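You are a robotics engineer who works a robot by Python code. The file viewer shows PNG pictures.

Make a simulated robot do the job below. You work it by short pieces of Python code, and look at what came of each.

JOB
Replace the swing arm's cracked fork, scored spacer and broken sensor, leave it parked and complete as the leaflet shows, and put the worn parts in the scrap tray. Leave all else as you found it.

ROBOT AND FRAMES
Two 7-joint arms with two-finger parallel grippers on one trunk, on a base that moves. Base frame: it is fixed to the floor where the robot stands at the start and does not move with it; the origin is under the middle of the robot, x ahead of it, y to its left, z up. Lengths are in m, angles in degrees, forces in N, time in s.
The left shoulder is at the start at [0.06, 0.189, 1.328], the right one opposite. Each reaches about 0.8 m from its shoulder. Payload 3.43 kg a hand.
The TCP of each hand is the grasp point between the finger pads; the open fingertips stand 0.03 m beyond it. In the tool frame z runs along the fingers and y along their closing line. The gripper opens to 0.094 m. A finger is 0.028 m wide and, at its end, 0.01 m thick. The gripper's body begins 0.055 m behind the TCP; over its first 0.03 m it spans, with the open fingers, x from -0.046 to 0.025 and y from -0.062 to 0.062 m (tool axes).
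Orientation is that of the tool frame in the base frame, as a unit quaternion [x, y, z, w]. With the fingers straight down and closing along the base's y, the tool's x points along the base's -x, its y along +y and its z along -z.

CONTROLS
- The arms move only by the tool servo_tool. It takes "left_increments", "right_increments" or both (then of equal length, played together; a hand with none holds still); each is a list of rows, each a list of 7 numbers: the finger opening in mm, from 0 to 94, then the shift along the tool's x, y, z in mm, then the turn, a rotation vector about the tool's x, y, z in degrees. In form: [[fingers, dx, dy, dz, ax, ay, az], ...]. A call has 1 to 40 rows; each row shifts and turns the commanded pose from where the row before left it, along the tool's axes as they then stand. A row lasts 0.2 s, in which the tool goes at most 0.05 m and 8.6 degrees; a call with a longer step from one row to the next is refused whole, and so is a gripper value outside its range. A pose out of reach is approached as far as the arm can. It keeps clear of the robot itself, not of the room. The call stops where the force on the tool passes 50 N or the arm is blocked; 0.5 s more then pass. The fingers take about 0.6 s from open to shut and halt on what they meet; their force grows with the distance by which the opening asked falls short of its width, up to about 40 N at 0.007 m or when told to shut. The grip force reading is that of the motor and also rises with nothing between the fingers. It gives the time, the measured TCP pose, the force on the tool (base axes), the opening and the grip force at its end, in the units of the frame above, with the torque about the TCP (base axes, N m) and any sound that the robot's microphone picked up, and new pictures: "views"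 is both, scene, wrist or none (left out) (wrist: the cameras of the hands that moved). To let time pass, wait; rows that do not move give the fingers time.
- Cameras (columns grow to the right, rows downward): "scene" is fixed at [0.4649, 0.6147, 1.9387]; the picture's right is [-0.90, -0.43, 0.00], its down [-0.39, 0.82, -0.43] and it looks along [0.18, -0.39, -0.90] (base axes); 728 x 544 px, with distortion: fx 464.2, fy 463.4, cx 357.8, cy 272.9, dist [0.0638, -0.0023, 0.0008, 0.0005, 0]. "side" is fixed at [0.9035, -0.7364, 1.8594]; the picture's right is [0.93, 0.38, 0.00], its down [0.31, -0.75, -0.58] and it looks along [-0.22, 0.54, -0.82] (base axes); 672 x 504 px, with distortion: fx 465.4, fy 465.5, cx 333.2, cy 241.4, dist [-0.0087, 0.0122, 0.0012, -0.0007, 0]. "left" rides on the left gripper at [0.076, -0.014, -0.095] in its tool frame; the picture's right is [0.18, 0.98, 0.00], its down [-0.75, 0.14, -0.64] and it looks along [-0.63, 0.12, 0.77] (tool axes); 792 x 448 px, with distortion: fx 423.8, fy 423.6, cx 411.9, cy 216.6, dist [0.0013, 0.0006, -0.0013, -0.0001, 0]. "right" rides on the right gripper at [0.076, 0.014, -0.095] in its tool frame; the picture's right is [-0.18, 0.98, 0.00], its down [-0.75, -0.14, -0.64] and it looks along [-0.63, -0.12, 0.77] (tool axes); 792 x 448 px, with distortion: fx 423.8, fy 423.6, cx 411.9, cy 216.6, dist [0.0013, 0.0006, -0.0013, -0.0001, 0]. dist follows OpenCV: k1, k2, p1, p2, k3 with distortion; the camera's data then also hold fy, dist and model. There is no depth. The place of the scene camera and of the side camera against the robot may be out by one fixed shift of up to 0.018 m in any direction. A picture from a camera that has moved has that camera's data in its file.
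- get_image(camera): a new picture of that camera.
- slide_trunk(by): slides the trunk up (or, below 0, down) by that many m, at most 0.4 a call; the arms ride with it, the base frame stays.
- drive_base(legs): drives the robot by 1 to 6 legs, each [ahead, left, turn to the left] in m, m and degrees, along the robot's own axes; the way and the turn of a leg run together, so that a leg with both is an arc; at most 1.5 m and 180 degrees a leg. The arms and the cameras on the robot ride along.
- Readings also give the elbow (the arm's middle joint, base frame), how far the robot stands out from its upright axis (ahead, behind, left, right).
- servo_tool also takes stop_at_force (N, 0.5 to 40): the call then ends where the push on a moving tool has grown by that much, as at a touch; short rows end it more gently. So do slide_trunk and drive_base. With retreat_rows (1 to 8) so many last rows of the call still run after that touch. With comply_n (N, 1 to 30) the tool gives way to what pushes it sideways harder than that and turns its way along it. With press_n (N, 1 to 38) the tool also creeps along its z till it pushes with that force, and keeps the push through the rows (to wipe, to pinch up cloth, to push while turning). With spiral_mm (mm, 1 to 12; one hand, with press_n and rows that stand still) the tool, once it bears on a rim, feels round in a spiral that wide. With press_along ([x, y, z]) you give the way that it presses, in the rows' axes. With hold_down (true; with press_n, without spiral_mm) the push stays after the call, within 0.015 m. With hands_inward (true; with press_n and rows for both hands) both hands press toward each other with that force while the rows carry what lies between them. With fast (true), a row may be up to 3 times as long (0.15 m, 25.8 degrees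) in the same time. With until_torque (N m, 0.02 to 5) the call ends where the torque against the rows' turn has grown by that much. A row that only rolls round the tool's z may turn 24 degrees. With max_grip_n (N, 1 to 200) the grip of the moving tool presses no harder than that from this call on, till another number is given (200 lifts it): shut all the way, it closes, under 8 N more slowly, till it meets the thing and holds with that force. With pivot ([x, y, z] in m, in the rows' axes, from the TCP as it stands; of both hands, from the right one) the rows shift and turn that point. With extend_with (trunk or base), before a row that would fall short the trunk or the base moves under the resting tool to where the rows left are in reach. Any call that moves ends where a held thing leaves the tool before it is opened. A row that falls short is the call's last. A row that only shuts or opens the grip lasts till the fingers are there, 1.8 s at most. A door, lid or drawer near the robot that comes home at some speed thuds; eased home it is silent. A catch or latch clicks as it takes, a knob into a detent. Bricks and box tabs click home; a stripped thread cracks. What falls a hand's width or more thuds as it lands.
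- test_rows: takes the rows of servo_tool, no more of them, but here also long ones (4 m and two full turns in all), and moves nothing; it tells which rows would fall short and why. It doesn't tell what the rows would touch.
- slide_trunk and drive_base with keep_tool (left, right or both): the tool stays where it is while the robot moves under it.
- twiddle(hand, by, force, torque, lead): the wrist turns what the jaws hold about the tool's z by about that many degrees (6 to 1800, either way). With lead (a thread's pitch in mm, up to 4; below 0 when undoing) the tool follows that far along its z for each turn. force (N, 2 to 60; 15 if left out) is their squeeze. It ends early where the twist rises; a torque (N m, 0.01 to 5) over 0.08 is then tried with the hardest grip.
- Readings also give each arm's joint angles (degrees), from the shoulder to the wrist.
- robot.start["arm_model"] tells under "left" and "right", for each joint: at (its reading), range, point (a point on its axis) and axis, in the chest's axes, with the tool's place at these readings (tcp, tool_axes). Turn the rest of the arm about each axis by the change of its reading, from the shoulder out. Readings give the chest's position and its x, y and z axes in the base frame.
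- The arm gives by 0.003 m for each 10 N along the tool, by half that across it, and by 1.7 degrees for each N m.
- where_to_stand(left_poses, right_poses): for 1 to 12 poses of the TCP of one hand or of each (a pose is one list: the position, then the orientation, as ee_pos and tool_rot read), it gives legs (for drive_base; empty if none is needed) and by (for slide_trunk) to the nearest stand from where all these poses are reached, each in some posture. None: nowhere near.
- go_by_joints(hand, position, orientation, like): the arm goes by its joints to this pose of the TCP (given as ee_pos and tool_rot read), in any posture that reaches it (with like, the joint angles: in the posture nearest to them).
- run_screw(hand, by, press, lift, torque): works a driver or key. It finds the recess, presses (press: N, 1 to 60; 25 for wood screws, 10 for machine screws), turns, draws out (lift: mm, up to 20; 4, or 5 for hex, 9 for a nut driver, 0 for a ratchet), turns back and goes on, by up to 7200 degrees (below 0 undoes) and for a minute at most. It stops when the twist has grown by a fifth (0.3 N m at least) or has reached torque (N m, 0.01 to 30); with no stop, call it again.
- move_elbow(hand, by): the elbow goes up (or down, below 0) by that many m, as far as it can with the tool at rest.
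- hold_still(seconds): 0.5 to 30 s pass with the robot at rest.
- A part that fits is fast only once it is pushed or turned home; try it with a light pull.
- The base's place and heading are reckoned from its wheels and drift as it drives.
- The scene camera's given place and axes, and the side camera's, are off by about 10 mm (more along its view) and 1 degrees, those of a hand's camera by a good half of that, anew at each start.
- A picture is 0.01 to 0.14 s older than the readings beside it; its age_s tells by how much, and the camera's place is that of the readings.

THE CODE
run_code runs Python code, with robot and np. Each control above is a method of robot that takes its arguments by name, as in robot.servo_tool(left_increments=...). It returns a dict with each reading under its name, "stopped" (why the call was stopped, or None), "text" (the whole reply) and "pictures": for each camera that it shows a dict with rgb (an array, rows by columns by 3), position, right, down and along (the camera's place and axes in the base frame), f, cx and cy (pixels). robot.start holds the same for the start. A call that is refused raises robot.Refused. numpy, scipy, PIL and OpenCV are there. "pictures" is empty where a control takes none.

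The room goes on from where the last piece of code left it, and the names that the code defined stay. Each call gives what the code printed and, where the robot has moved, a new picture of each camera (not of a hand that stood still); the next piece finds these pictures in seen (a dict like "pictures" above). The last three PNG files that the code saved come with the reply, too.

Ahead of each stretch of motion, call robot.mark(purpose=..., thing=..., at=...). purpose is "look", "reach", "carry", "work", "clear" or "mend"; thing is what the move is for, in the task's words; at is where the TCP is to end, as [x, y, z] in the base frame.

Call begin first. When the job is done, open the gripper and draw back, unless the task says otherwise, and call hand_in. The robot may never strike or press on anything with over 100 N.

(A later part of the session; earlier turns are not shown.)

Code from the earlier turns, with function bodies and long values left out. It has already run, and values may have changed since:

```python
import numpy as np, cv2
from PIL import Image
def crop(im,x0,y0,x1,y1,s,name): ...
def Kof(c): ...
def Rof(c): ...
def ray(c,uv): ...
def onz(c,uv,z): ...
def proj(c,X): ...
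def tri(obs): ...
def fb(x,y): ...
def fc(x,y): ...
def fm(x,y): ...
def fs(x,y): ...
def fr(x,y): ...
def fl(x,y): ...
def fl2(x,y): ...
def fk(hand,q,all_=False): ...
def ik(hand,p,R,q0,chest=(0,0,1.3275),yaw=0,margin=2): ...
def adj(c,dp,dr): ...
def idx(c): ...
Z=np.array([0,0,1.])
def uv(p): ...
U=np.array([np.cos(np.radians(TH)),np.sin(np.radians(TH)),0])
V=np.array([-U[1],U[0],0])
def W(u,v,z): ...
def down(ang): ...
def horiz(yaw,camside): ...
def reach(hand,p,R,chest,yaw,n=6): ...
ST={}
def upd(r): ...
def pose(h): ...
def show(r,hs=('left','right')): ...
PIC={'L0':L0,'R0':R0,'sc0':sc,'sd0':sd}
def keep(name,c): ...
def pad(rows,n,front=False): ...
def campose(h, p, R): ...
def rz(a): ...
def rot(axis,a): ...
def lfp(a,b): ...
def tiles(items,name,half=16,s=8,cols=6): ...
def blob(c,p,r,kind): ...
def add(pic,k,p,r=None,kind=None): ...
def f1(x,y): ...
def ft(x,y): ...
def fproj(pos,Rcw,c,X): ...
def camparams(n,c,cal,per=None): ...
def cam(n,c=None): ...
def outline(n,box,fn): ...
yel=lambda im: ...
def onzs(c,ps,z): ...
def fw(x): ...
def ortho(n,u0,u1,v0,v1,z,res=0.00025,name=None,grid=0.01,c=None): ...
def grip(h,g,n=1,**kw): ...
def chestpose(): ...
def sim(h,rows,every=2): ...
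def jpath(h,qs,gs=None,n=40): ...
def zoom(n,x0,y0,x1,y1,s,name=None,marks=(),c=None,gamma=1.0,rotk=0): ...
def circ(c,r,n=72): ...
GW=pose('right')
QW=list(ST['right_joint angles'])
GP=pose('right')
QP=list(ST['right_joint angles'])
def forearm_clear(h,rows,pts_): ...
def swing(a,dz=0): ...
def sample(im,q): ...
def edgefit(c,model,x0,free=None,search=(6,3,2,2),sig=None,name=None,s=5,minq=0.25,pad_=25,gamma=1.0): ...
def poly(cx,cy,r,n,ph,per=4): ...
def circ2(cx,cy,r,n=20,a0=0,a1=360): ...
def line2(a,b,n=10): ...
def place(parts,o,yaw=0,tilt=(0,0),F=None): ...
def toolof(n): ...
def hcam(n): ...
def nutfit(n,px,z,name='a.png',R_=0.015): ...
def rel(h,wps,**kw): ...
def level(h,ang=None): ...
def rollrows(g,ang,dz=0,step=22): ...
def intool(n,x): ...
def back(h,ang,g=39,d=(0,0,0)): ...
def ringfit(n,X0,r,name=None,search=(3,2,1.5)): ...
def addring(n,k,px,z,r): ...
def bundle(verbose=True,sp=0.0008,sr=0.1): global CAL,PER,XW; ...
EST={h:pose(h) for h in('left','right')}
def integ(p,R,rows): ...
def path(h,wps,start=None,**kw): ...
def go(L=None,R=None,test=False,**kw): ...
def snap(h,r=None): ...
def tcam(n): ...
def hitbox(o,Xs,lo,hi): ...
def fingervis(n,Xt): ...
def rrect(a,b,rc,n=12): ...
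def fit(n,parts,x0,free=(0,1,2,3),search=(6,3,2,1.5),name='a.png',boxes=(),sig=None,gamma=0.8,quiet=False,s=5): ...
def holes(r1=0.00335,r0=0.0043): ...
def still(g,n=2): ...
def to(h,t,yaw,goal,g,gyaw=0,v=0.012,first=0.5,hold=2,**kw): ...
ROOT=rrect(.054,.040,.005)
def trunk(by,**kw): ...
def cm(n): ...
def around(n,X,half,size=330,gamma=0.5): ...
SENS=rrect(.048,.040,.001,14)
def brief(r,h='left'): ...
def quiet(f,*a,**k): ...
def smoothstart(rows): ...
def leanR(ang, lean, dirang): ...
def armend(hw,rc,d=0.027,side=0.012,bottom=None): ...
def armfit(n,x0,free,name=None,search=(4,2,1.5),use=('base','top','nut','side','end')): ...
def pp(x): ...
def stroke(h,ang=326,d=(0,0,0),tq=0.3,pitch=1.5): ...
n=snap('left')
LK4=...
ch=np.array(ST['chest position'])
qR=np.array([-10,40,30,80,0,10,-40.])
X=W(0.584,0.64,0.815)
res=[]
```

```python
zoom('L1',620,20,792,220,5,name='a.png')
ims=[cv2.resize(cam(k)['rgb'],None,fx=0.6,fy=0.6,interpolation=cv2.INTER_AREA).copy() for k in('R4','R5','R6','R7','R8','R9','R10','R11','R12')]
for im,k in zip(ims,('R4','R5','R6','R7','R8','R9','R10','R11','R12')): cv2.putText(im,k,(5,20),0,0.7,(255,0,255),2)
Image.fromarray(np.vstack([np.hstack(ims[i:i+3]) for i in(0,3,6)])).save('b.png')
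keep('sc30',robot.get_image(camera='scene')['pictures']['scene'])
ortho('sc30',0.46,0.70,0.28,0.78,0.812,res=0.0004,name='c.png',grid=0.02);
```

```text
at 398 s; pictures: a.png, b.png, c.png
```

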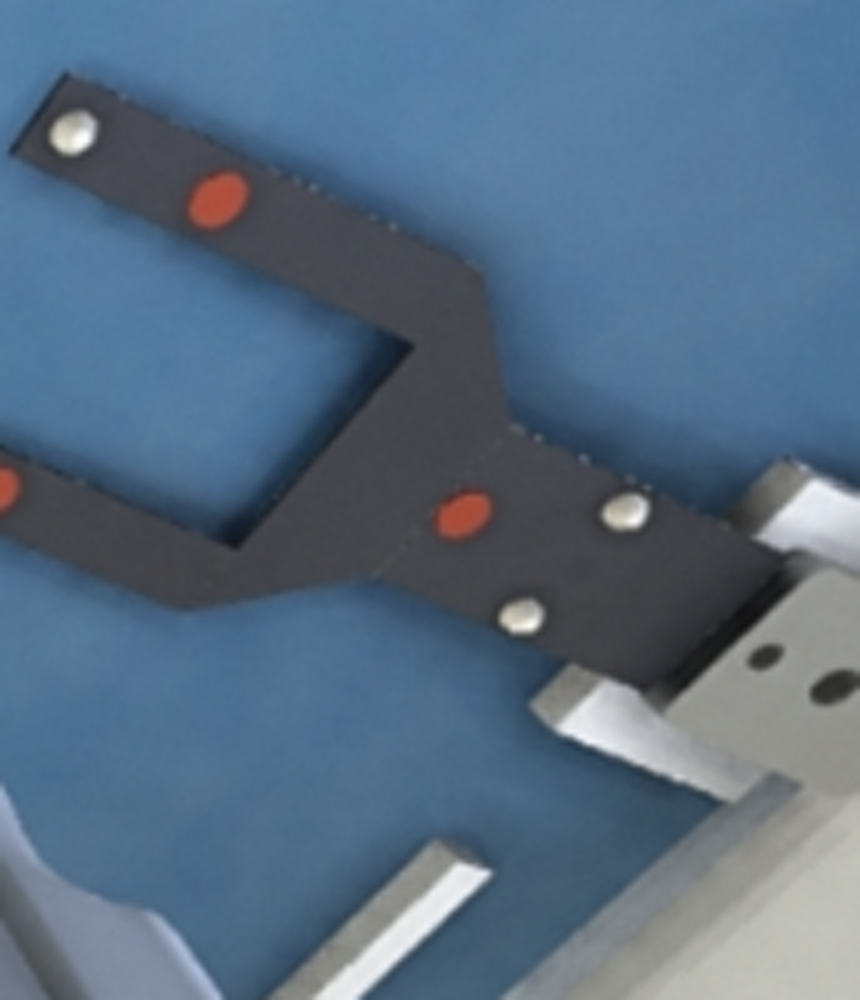

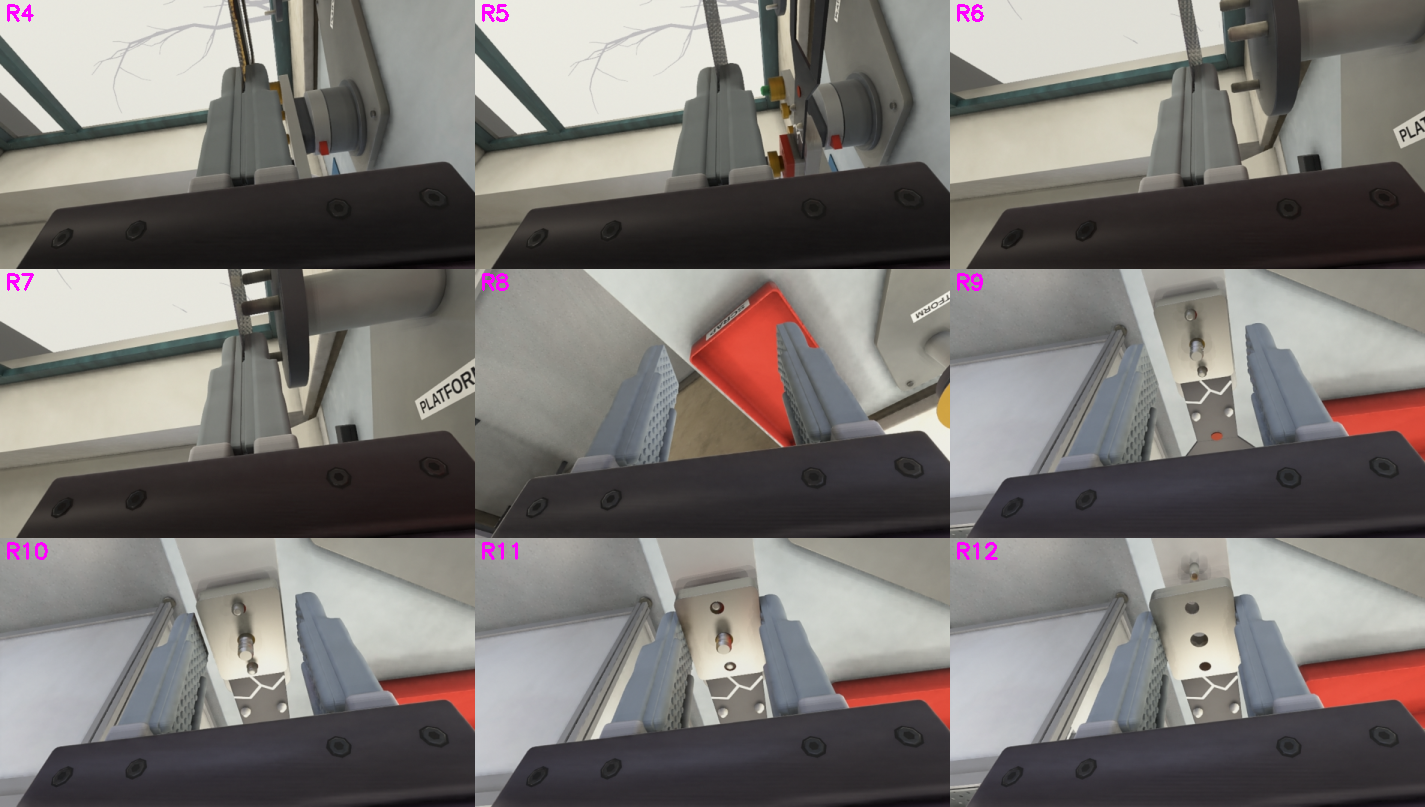

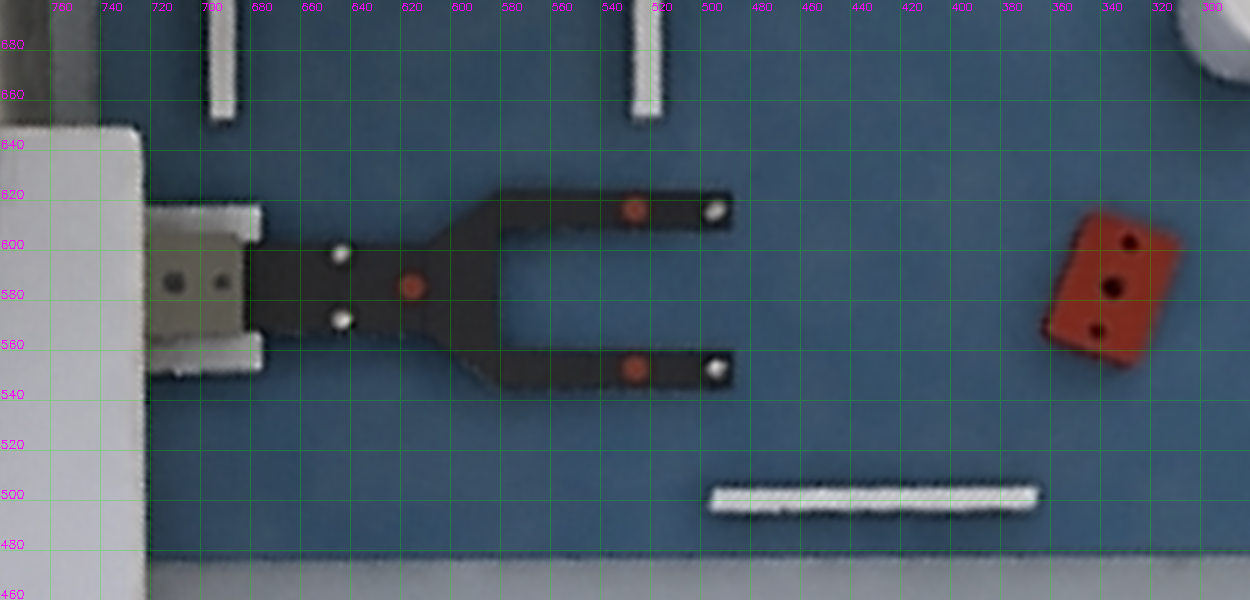

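```python
p,R=EST['left']
robot.mark(purpose='clear',thing='link nut',at=list(p+Z*0.05))
RF=leanR(90,10,270)
GF=W(0.5845,0.626,0.8075)-RF[:,2]*0.0296
tg=GF-RF[:,2]*0.06
wps=[(p+Z*0.05,R,42),(W(0.55,0.2,1.05),down(40),48),(W(0.58,0.54,0.99),leanR(85,8,270),54),(tg,RF,54)]
rows=[[40,0,0,0,0,0,0]]*2+path('left',wps,v=0.045,w=8,g0=40,smooth=0.025)+still(54,1)
sim('left',rows,3);go(L=rows,test=True)
r=go(L=rows[:2])
robot.mark(purpose='reach',thing='new fork',at=list(tg))
r=go(L=rows[2:])
n=snap('left');print(n)
```

```text
0 tcp [ 0.531 -0.058  0.989] wrist [ 0.531 -0.059  1.194] elbow [0.404 0.088 1.385] [ -60.   48.   25.   68.   -0.   38. -127.] 0.0
3 tcp [ 0.533 -0.039  1.038] wrist [ 0.532 -0.039  1.243] elbow [0.396 0.11  1.426] [ -59.   39.   26.   75.   -0.   41. -126.] 0.0
6 tcp [0.542 0.092 1.045] wrist [0.542 0.092 1.25 ] elbow [0.404 0.181 1.468] [ -44.   24.   33.   92.   -0.   30. -122.] 0.0
9 tcp [0.552 0.223 1.046] wrist [0.551 0.221 1.251] elbow [0.413 0.255 1.483] [ -25.   17.   37.  101.   -1.   24. -122.] 0.0
12 tcp [0.563 0.353 1.023] wrist [0.561 0.34  1.228] elbow [0.43  0.325 1.467] [  -5.   21.   39.   99.  -10.   21. -117.] 0.0
15 tcp [0.575 0.483 1.   ] wrist [0.573 0.459 1.204] elbow [0.44  0.399 1.434] [  13.   30.   37.   88.  -16.   23. -112.] 0.0
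18 tcp [0.583 0.584 0.931] wrist [0.583 0.551 1.133] elbow [0.454 0.462 1.356] [  24.   49.   33.   69.  -19.   24. -109.] 0.0
21 tcp [0.584 0.61  0.896] wrist [0.584 0.575 1.098] elbow [0.457 0.478 1.318] [  26.   58.   31.   62.  -20.   24. -109.] 0.0
22 rows: every row is in reach
t 398.9 stopped: None
  left uvz [ 0.5317 -0.0583  0.9887] x [0.998 0.06  0.002] z [ 0.001  0.004 -1.   ] F [0.1, 1.0, -0.3] T [-0.01, 0.0, 0.01] w 0.04 gf 0.0 q [-60.8, 48.1, 25.4, 68.2, -0.3, 38.2, -126.7]
  | left joints allow a turn about the tool's z of: [40.0, -300.0]
t 403.8 stopped: None
  left uvz [0.5875 0.6101 0.895 ] x [0.007 0.985 0.173] z [ 0.004  0.173 -0.985] F [-0.5, -0.3, 0.5] T [0.01, 0.03, 0.0] w 0.0542 gf 0.0 q [25.6, 58.2, 31.0, 62.6, -20.2, 23.3, -108.9]
  | left joints allow a turn about the tool's z of: [60.0, -290.0]
L68
at 404 s; pictures: scene, left, side
```

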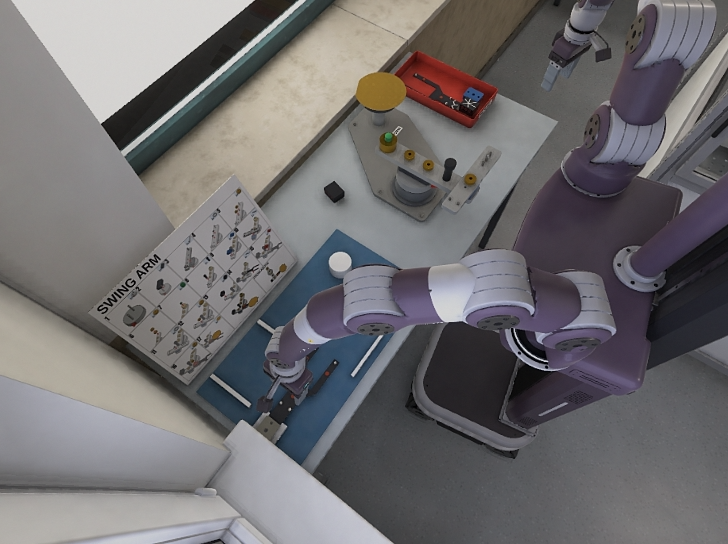

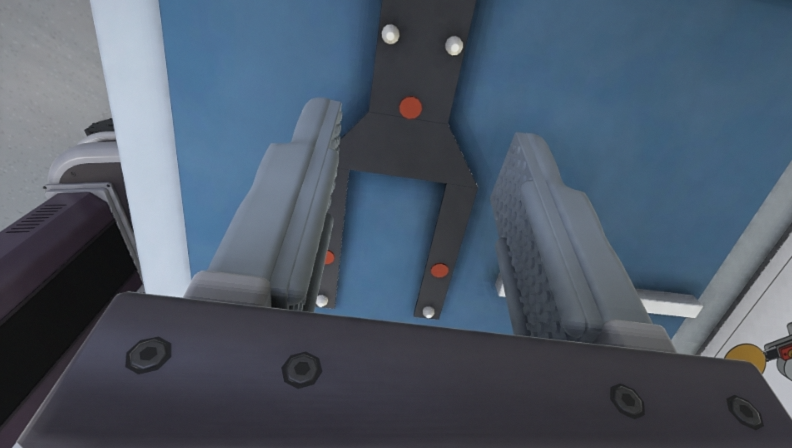

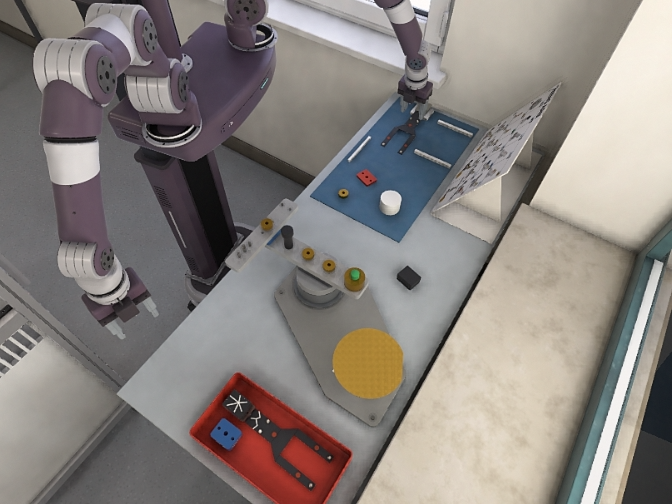

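```python
RSn=leanR(166.5,14,166.5)
GS=W(0.8605,0.0915,0.811)-RSn[:,2]*0.028
tg=GS-RSn[:,2]*0.055
robot.mark(purpose='reach',thing='new sensor',at=list(GS))
wps=[(W(0.70,-0.10,1.065),leanR(166,8,190),60),(W(0.81,0.06,1.03),leanR(166.5,14,175),58),(tg+Z*0.03-U*0.005,RSn,58),(tg,RSn,58)]
rows=path('right',wps,v=0.045,w=8,smooth=0.03)+still(58,2)
sim('right',rows,3);go(R=rows,test=True);
```

```text
0 tcp [ 0.513 -0.4    1.048] wrist [ 0.51  -0.4    1.253] elbow [ 0.412 -0.247  1.456] [ 68.  21.  44.  81.   1.  34. -43.] 0.0
3 tcp [ 0.583 -0.289  1.055] wrist [ 0.57  -0.291  1.26 ] elbow [ 0.441 -0.186  1.475] [ 50.  12.  47.  90.   5.  28. -30.] 0.0
6 tcp [ 0.652 -0.178  1.062] wrist [ 0.63  -0.182  1.265] elbow [ 0.471 -0.127  1.479] [ 30.  11.  47.  91.   7.  26. -11.] 0.0
9 tcp [ 0.723 -0.069  1.06 ] wrist [ 0.69  -0.072  1.262] elbow [ 0.505 -0.069  1.462] [12. 19. 43. 82.  2. 26. 11.] 0.0
12 tcp [0.796 0.038 1.036] wrist [0.749 0.041 1.236] elbow [ 0.546 -0.007  1.411] [-2. 37. 36. 65. -8. 30. 33.] 0.0
15 tcp [0.834 0.091 0.935] wrist [0.785 0.102 1.134] elbow [0.581 0.031 1.3  ] [ -8.  64.  27.  43. -13.  34.  43.] 0.0
18 tcp [0.843 0.096 0.893] wrist [0.794 0.108 1.092] elbow [0.586 0.035 1.252] [ -8.  76.  22.  36. -13.  35.  43.] 0.0
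19 tcp [0.843 0.096 0.893] wrist [0.794 0.108 1.092] elbow [0.586 0.035 1.252] [ -8.  76.  22.  36. -13.  35.  43.] 0.0
20 rows: every row is in reach
at 404 s; pictures: scene, side
```

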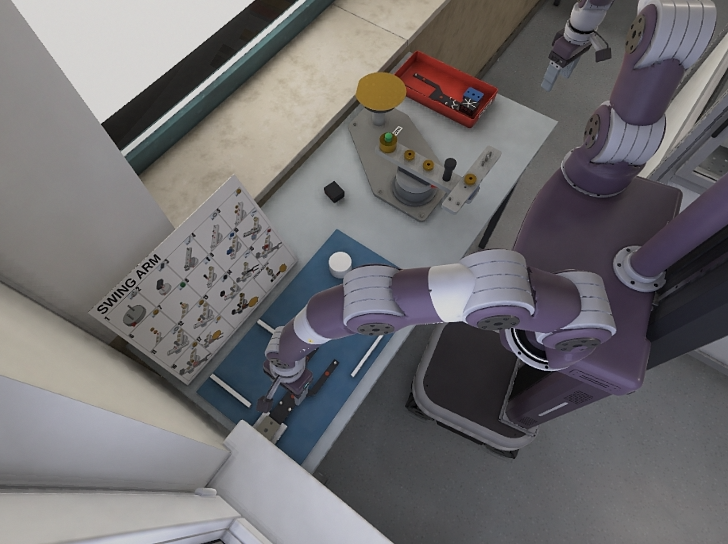

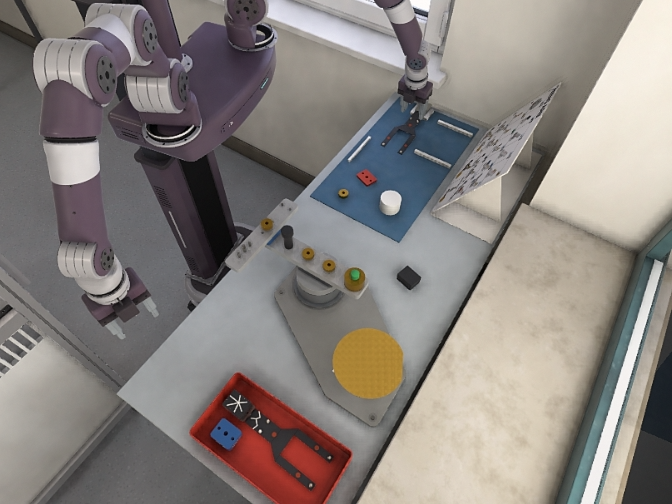

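```python
r=go(R=rows)
n=snap('right');print(n)
x,t,yw=fit(n,SENS,[0.8605,0.0915,0.824,-13.5],name='a.png',search=(10,6,3,2,1.5))
```

```text
t 408.7 stopped: None
  right uvz [0.8445 0.0973 0.8908] x [-0.942  0.226 -0.248] z [ 0.241 -0.057 -0.969] F [-0.2, -0.8, -0.7] T [0.01, 0.02, 0.0] w 0.0582 gf 0.1 q [-8.1, 75.6, 21.9, 36.0, -13.4, 35.1, 42.9]
  | right joints allow a turn about the tool's z of: [130.0, -210.0]
R25
R25 world [0.8636 0.0918 0.8221] [-14.65   0.     0.  ] | tool [-2.45 -1.59 70.6 ] yaw -178.72 res 0.05 n 56
at 409 s; pictures: scene, right, side, a.png
```

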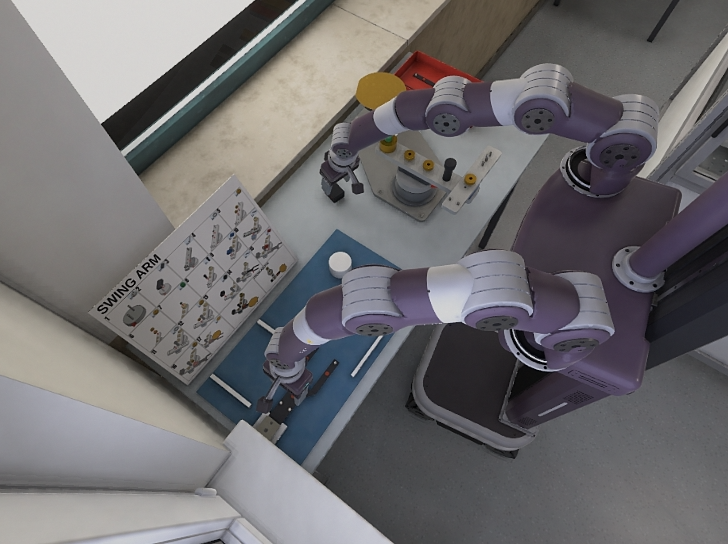

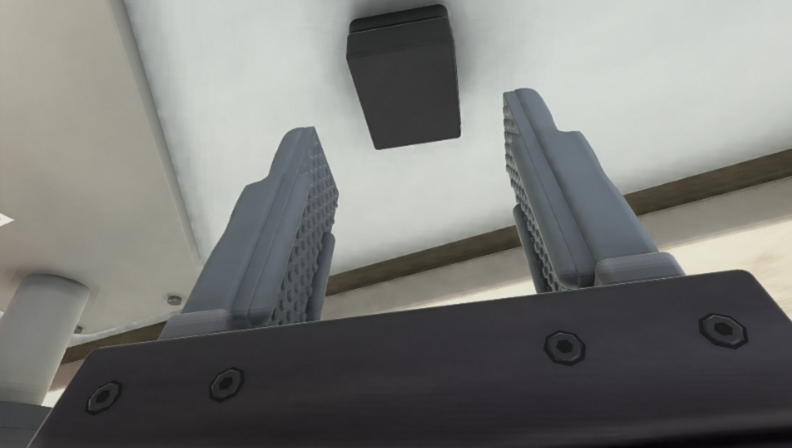

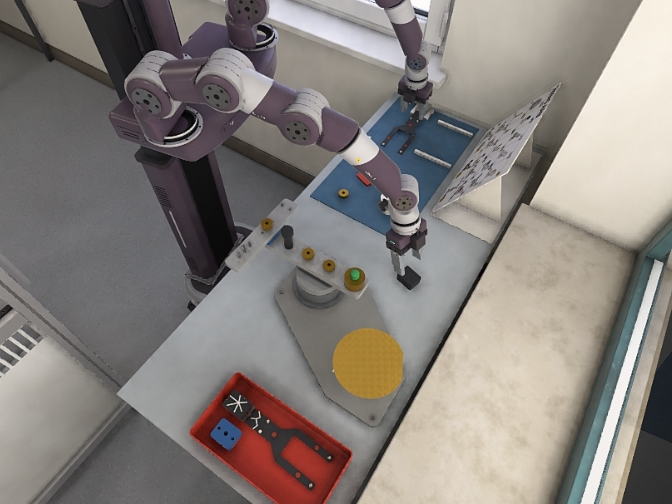

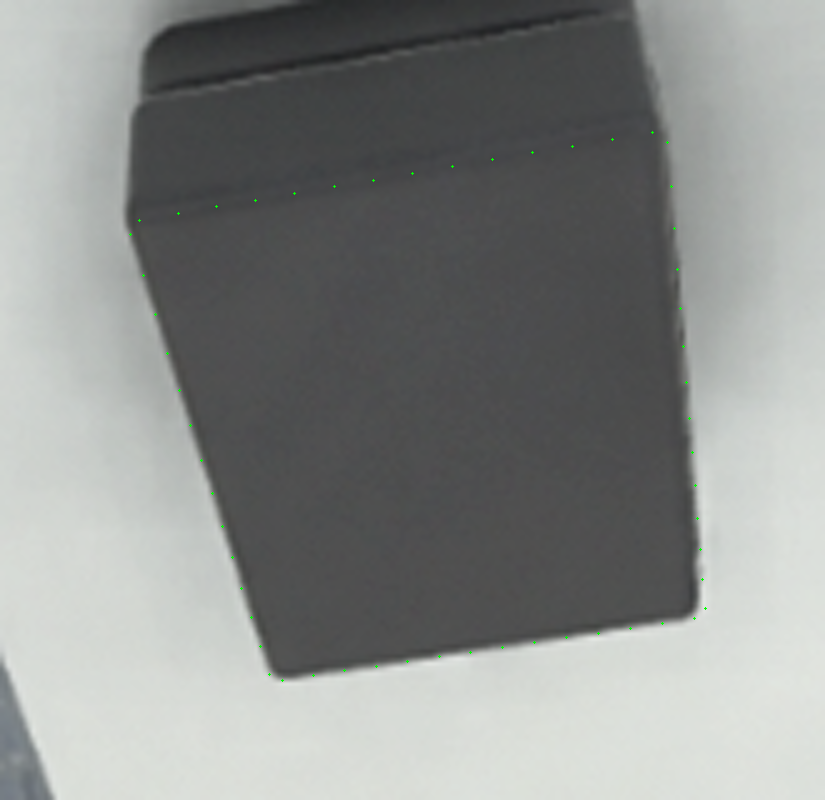

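```python
Image.fromarray(np.vstack([zoom(k,250,0,600,260,3,gamma=0.7) for k in('R14','R15')])).save('a.png')
zoom('R25',320,0,490,170,6,name='b.png',gamma=0.6)
zoom('L52',590,270,690,345,9,name='c.png',gamma=0.6);
```

```text
at 409 s; pictures: a.png, b.png, c.png
```

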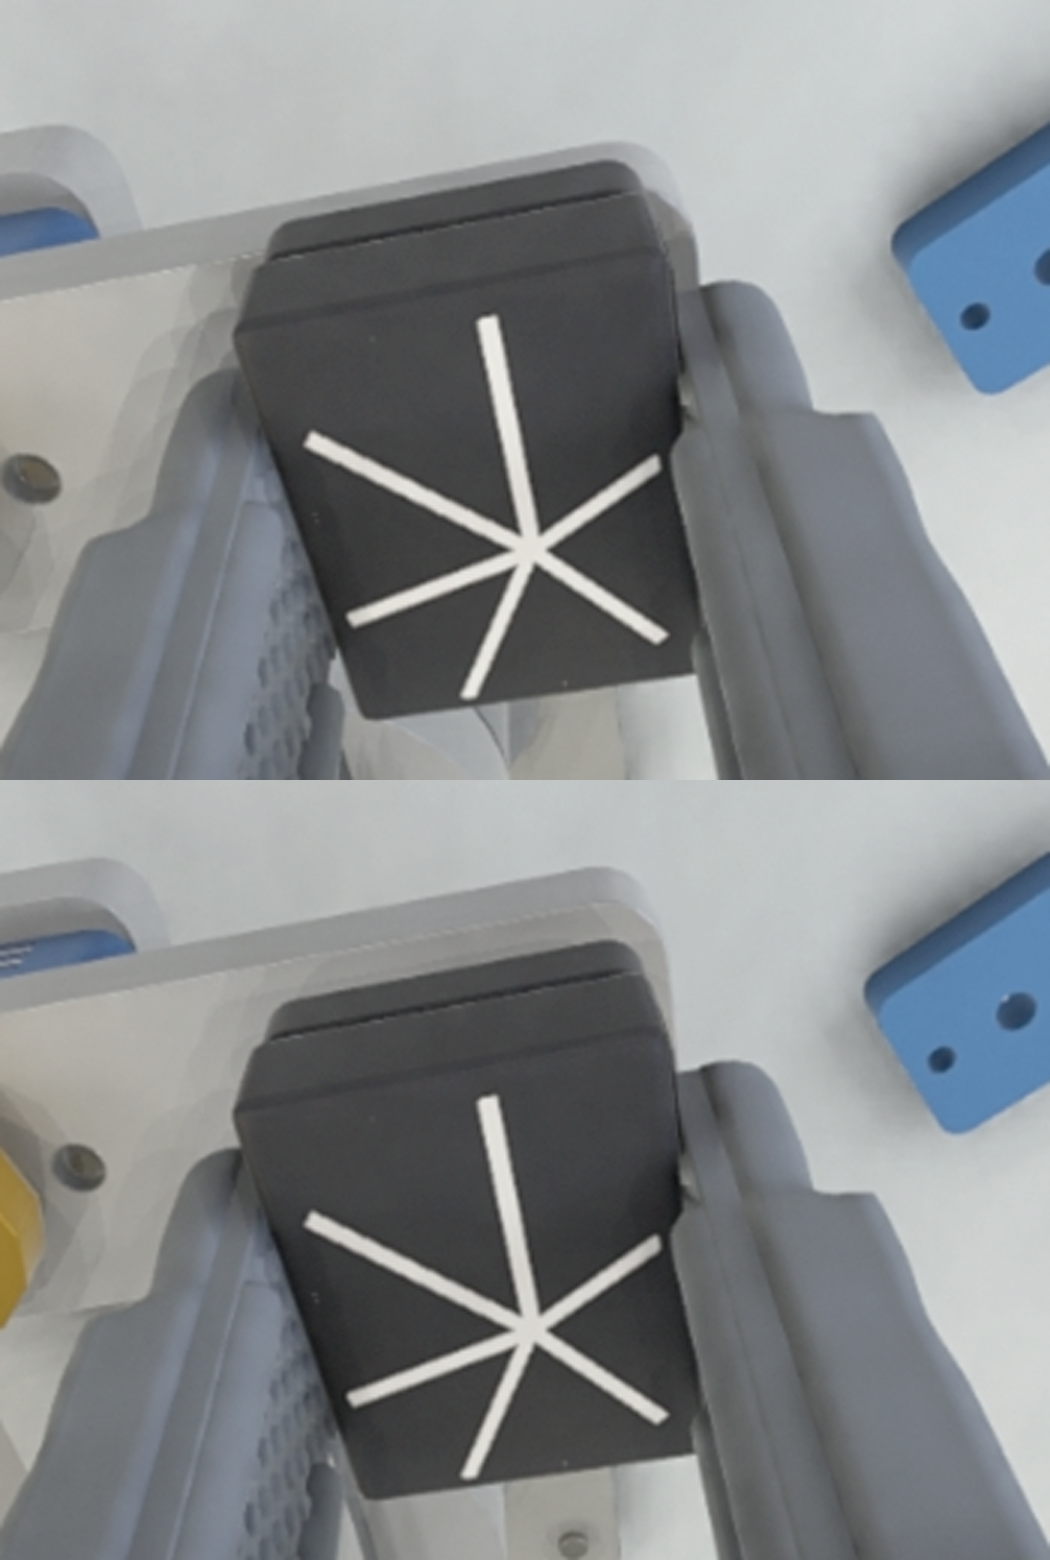

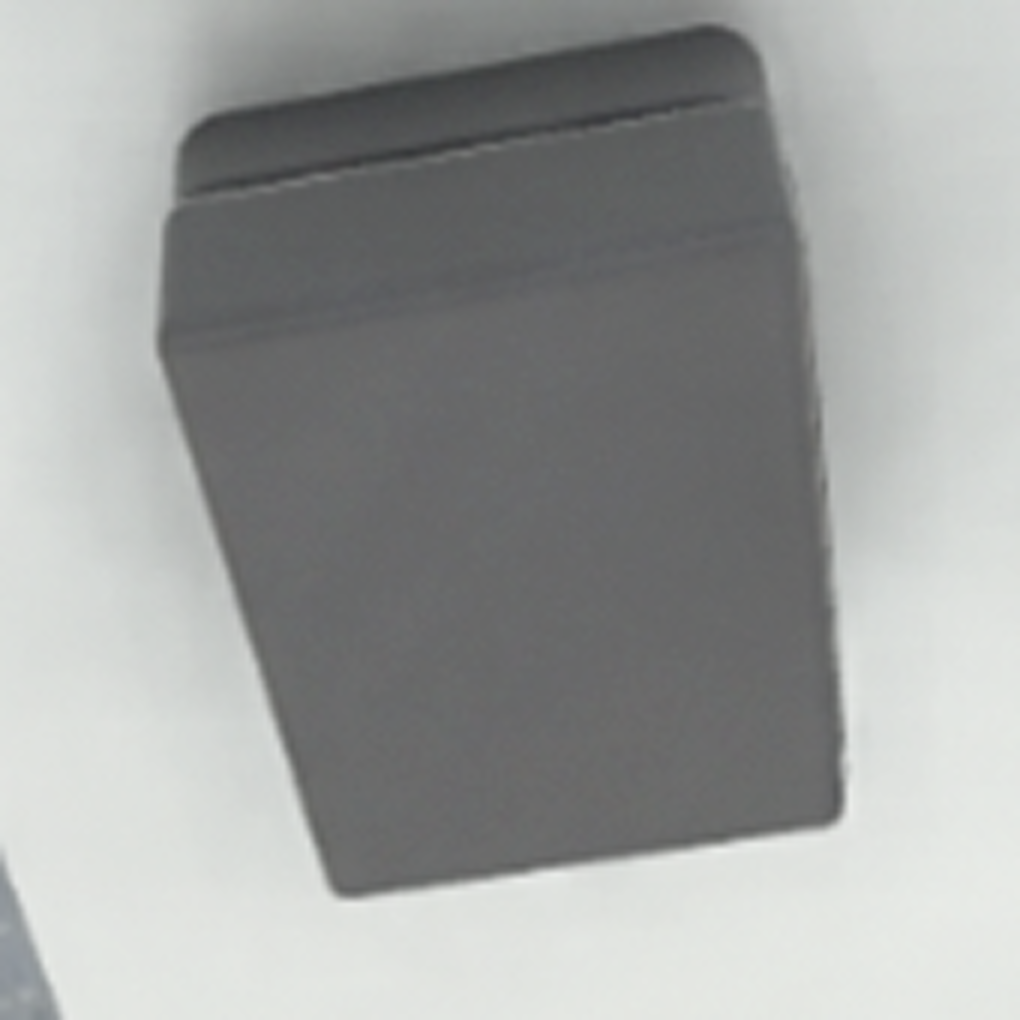

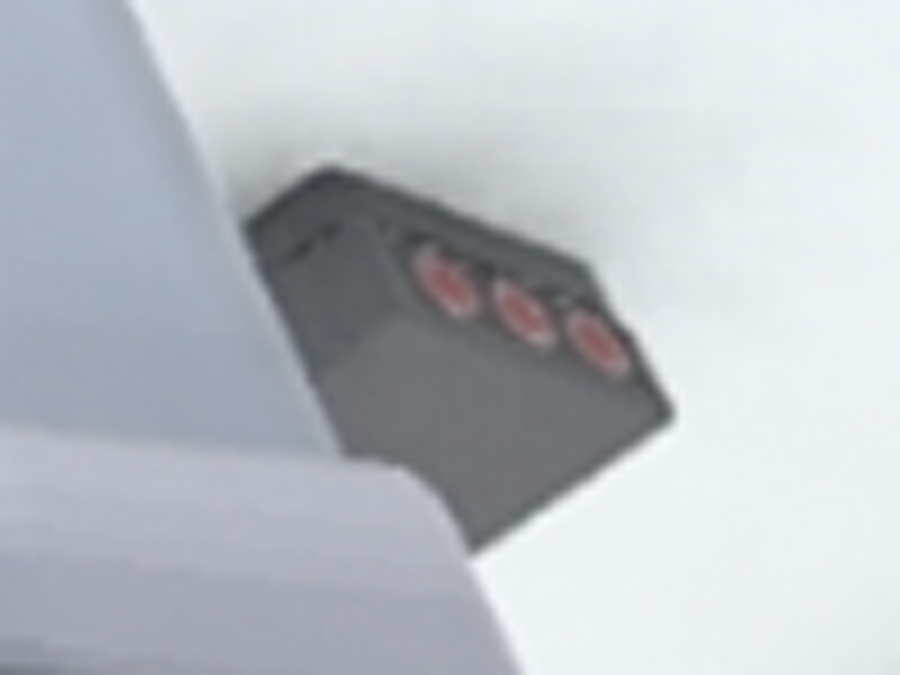

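```python
SENS2=[(line2((-0.021,-0.02),(0.021,-0.02),14),-0.001),(line2((-0.021,0.02),(0.021,0.02),14),-0.001),(line2((0.0236,-0.017),(0.0236,0.017),12),-0.0004),(line2((-0.024,-0.015),(-0.024,0.015),12),-0.024)]
for k,x0 in(('R14',[0.530,0.016,0.9766,1.6]),('R25',[0.863,0.0918,0.823,-14.6])):
    x,t,yw=fit(k,SENS2,x0,name='a.png' if k=='R14' else 'b.png',search=(6,3,2,1.5))
RSn=leanR(180+x[3],14,180+x[3])
pm,Rm=toolof('R25')
GS=W(x[0],x[1],x[2]-0.014)-RSn[:,2]*0.0296+RSn[:,0]*0.002
d=GS-pm;p,R=EST['right'];Rn=R@Rm.T@RSn
rows=path('right',[(p+d*0.5,Rn,54),(p+d,Rn,52)],v=0.014,smooth=0.003)+still(52,1)
go(R=rows,test=True)
r=go(R=rows)
n=snap('right');x,t,yw=fit(n,SENS2,x,name='c.png',search=(8,4,2,1.5))
```

```text
R14 world [0.5275 0.0161 0.9794] [1.63 0.   0.  ] | tool [2.75 1.38 9.6 ] yaw 179.84 res 0.06 n 40
R25 world [0.8634 0.0919 0.8231] [-14.65   0.     0.  ] | tool [-2.51 -1.57 69.54] yaw -178.72 res 0.05 n 52
7 rows: every row is in reach
t 410.3 stopped: None
  right uvz [0.8522 0.0908 0.8386] x [-0.938  0.245 -0.245] z [ 0.236 -0.063 -0.97 ] F [0.0, 0.4, -0.1] T [0.03, -0.01, 0.02] w 0.0519 gf 0.0 q [-7.4, 93.2, 11.5, 24.9, -12.2, 39.2, 42.0]
  | right joints allow a turn about the tool's z of: [130.0, -210.0]
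R26 world [0.8636 0.092  0.824 ] [-14.58   0.     0.  ] | tool [-6.3   2.38 17.47] yaw 179.93 res 0.05 n 52
at 410 s; pictures: scene, right, side, a.png, b.png, c.png
```

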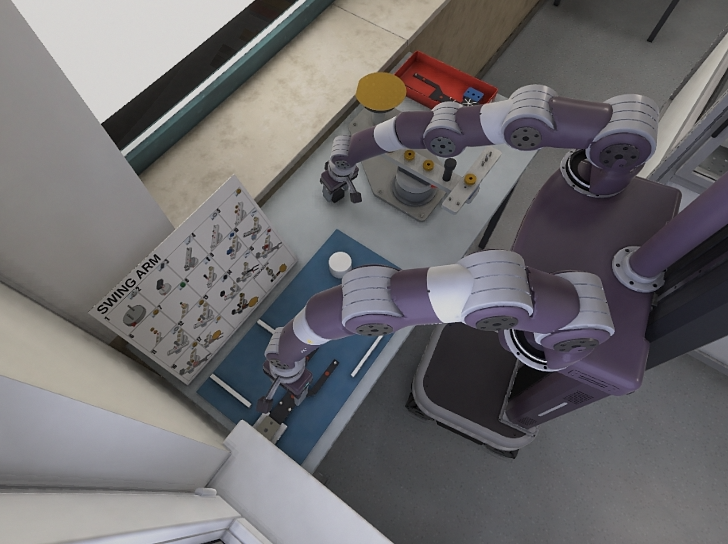

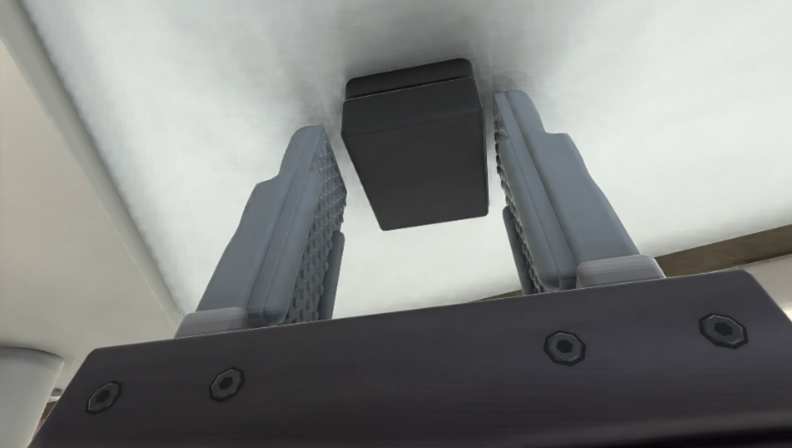

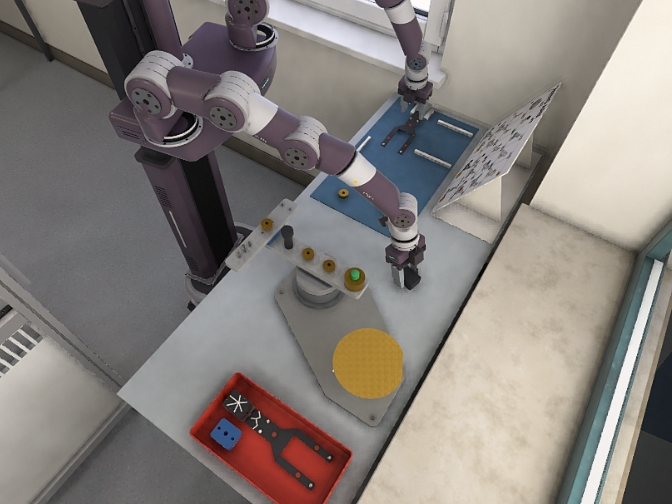

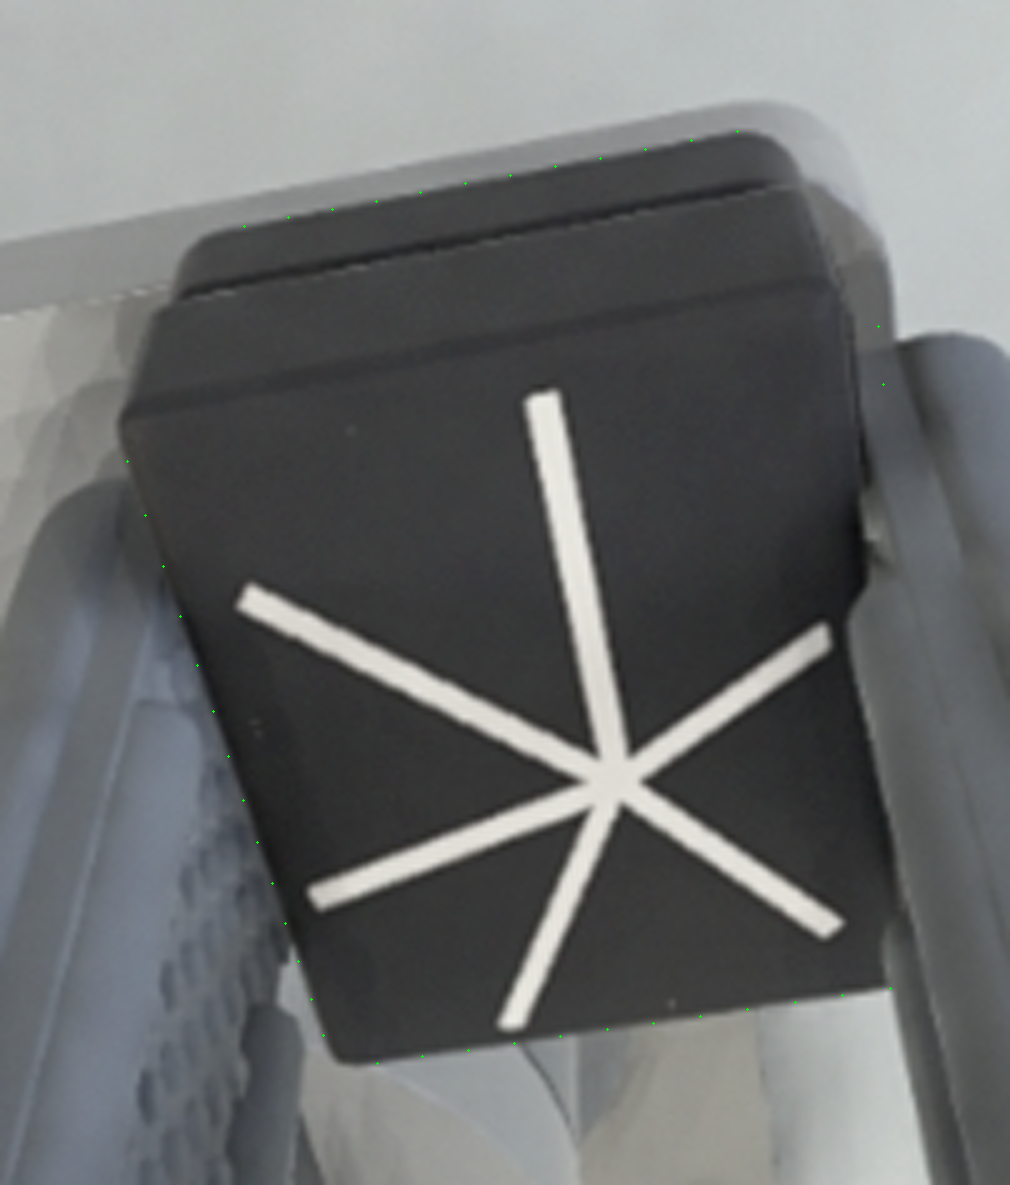

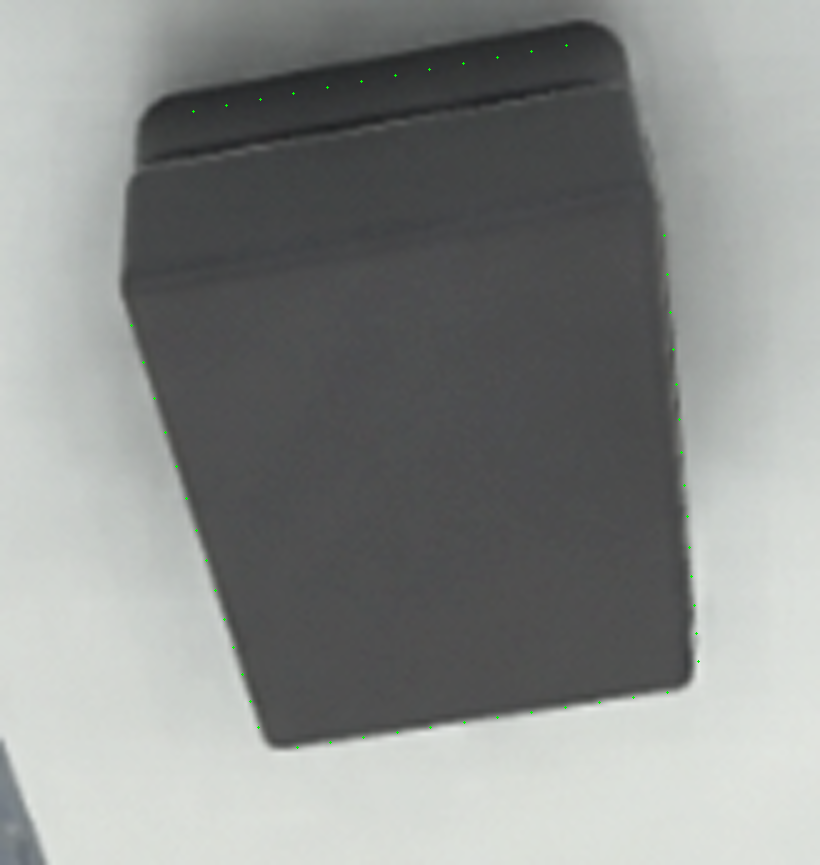

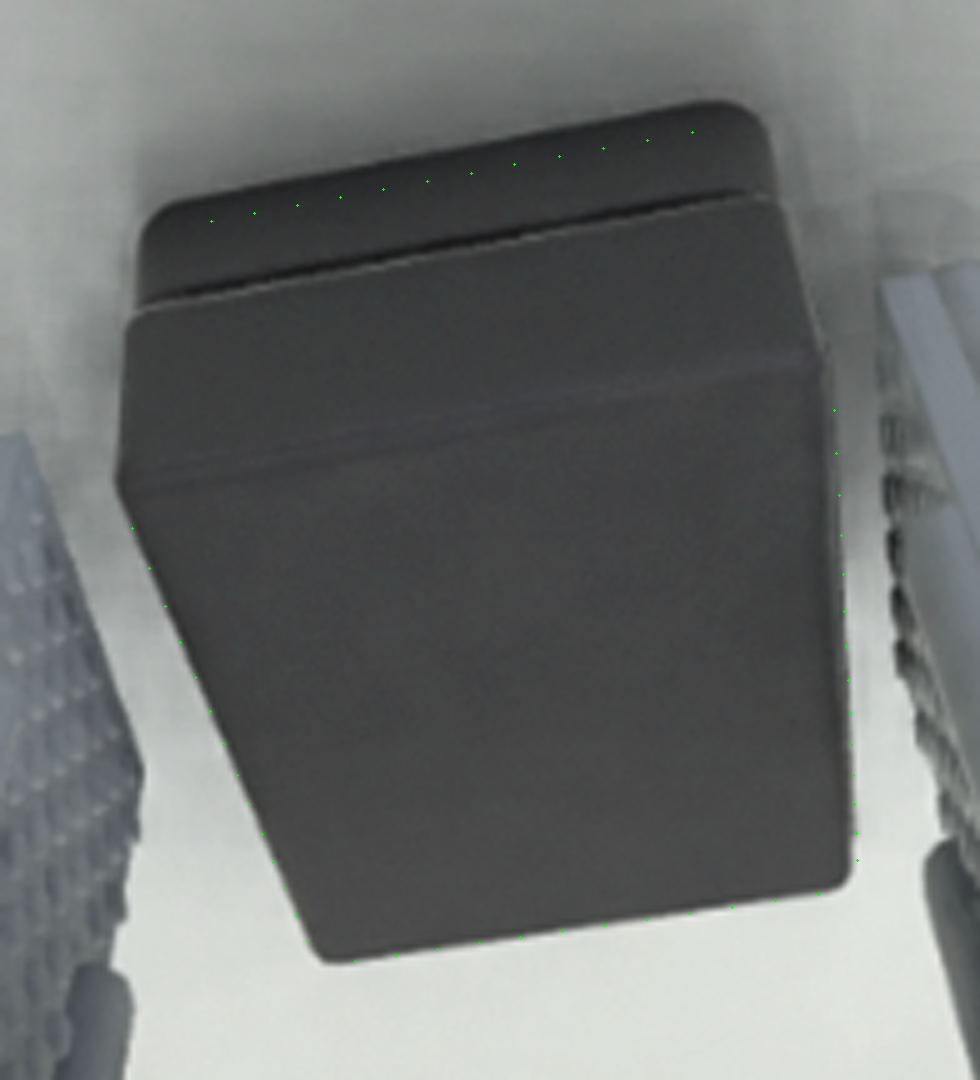

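```python
r=go(R=[[47,-2.5,2.2,1.0,0,0,0],[45,0,0,0,0,0,0],[0,0,0,0,0,0,0]])
n=snap('right');print(n);NSG=n
def smodel(sh):
    L,Wd,H,Lb,Hs=sh
    return [(line2((-0.019,-Wd/2),(0.019,-Wd/2),12),-0.001),(line2((0.010,Wd/2),(0.021,Wd/2),5),-0.001),(line2((L/2-0.0004,-0.016),(L/2-0.0004,0.016),12),-0.0004),(line2((-Lb/2,-0.015),(-Lb/2,0.015),12),-H)]
for k in('R14','R25','R26',NSG): print(k,uv(toolof(k)[0]))
zoom(NSG,310,30,520,250,5,name='a.png',gamma=0.6);zoom('R14',310,30,520,250,5,name='b.png',gamma=0.6);
```

```text
t 411.7 stopped: None
  right uvz [0.8559 0.0934 0.8394] x [-0.939  0.245 -0.243] z [ 0.234 -0.065 -0.97 ] F [-0.6, -0.3, 1.0] T [-0.03, 0.05, -0.01] w 0.0394 gf 40.5 q [-7.4, 96.4, 8.3, 22.8, -11.8, 41.2, 41.4]
  | right joints allow a turn about the tool's z of: [130.0, -210.0]
R27
R14 [0.5303 0.0148 0.989 ]
R25 [0.845 0.098 0.89 ]
R26 [0.8529 0.0924 0.8394]
R27 [0.8568 0.094  0.8388]
at 412 s; pictures: scene, right, side, a.png, b.png
```

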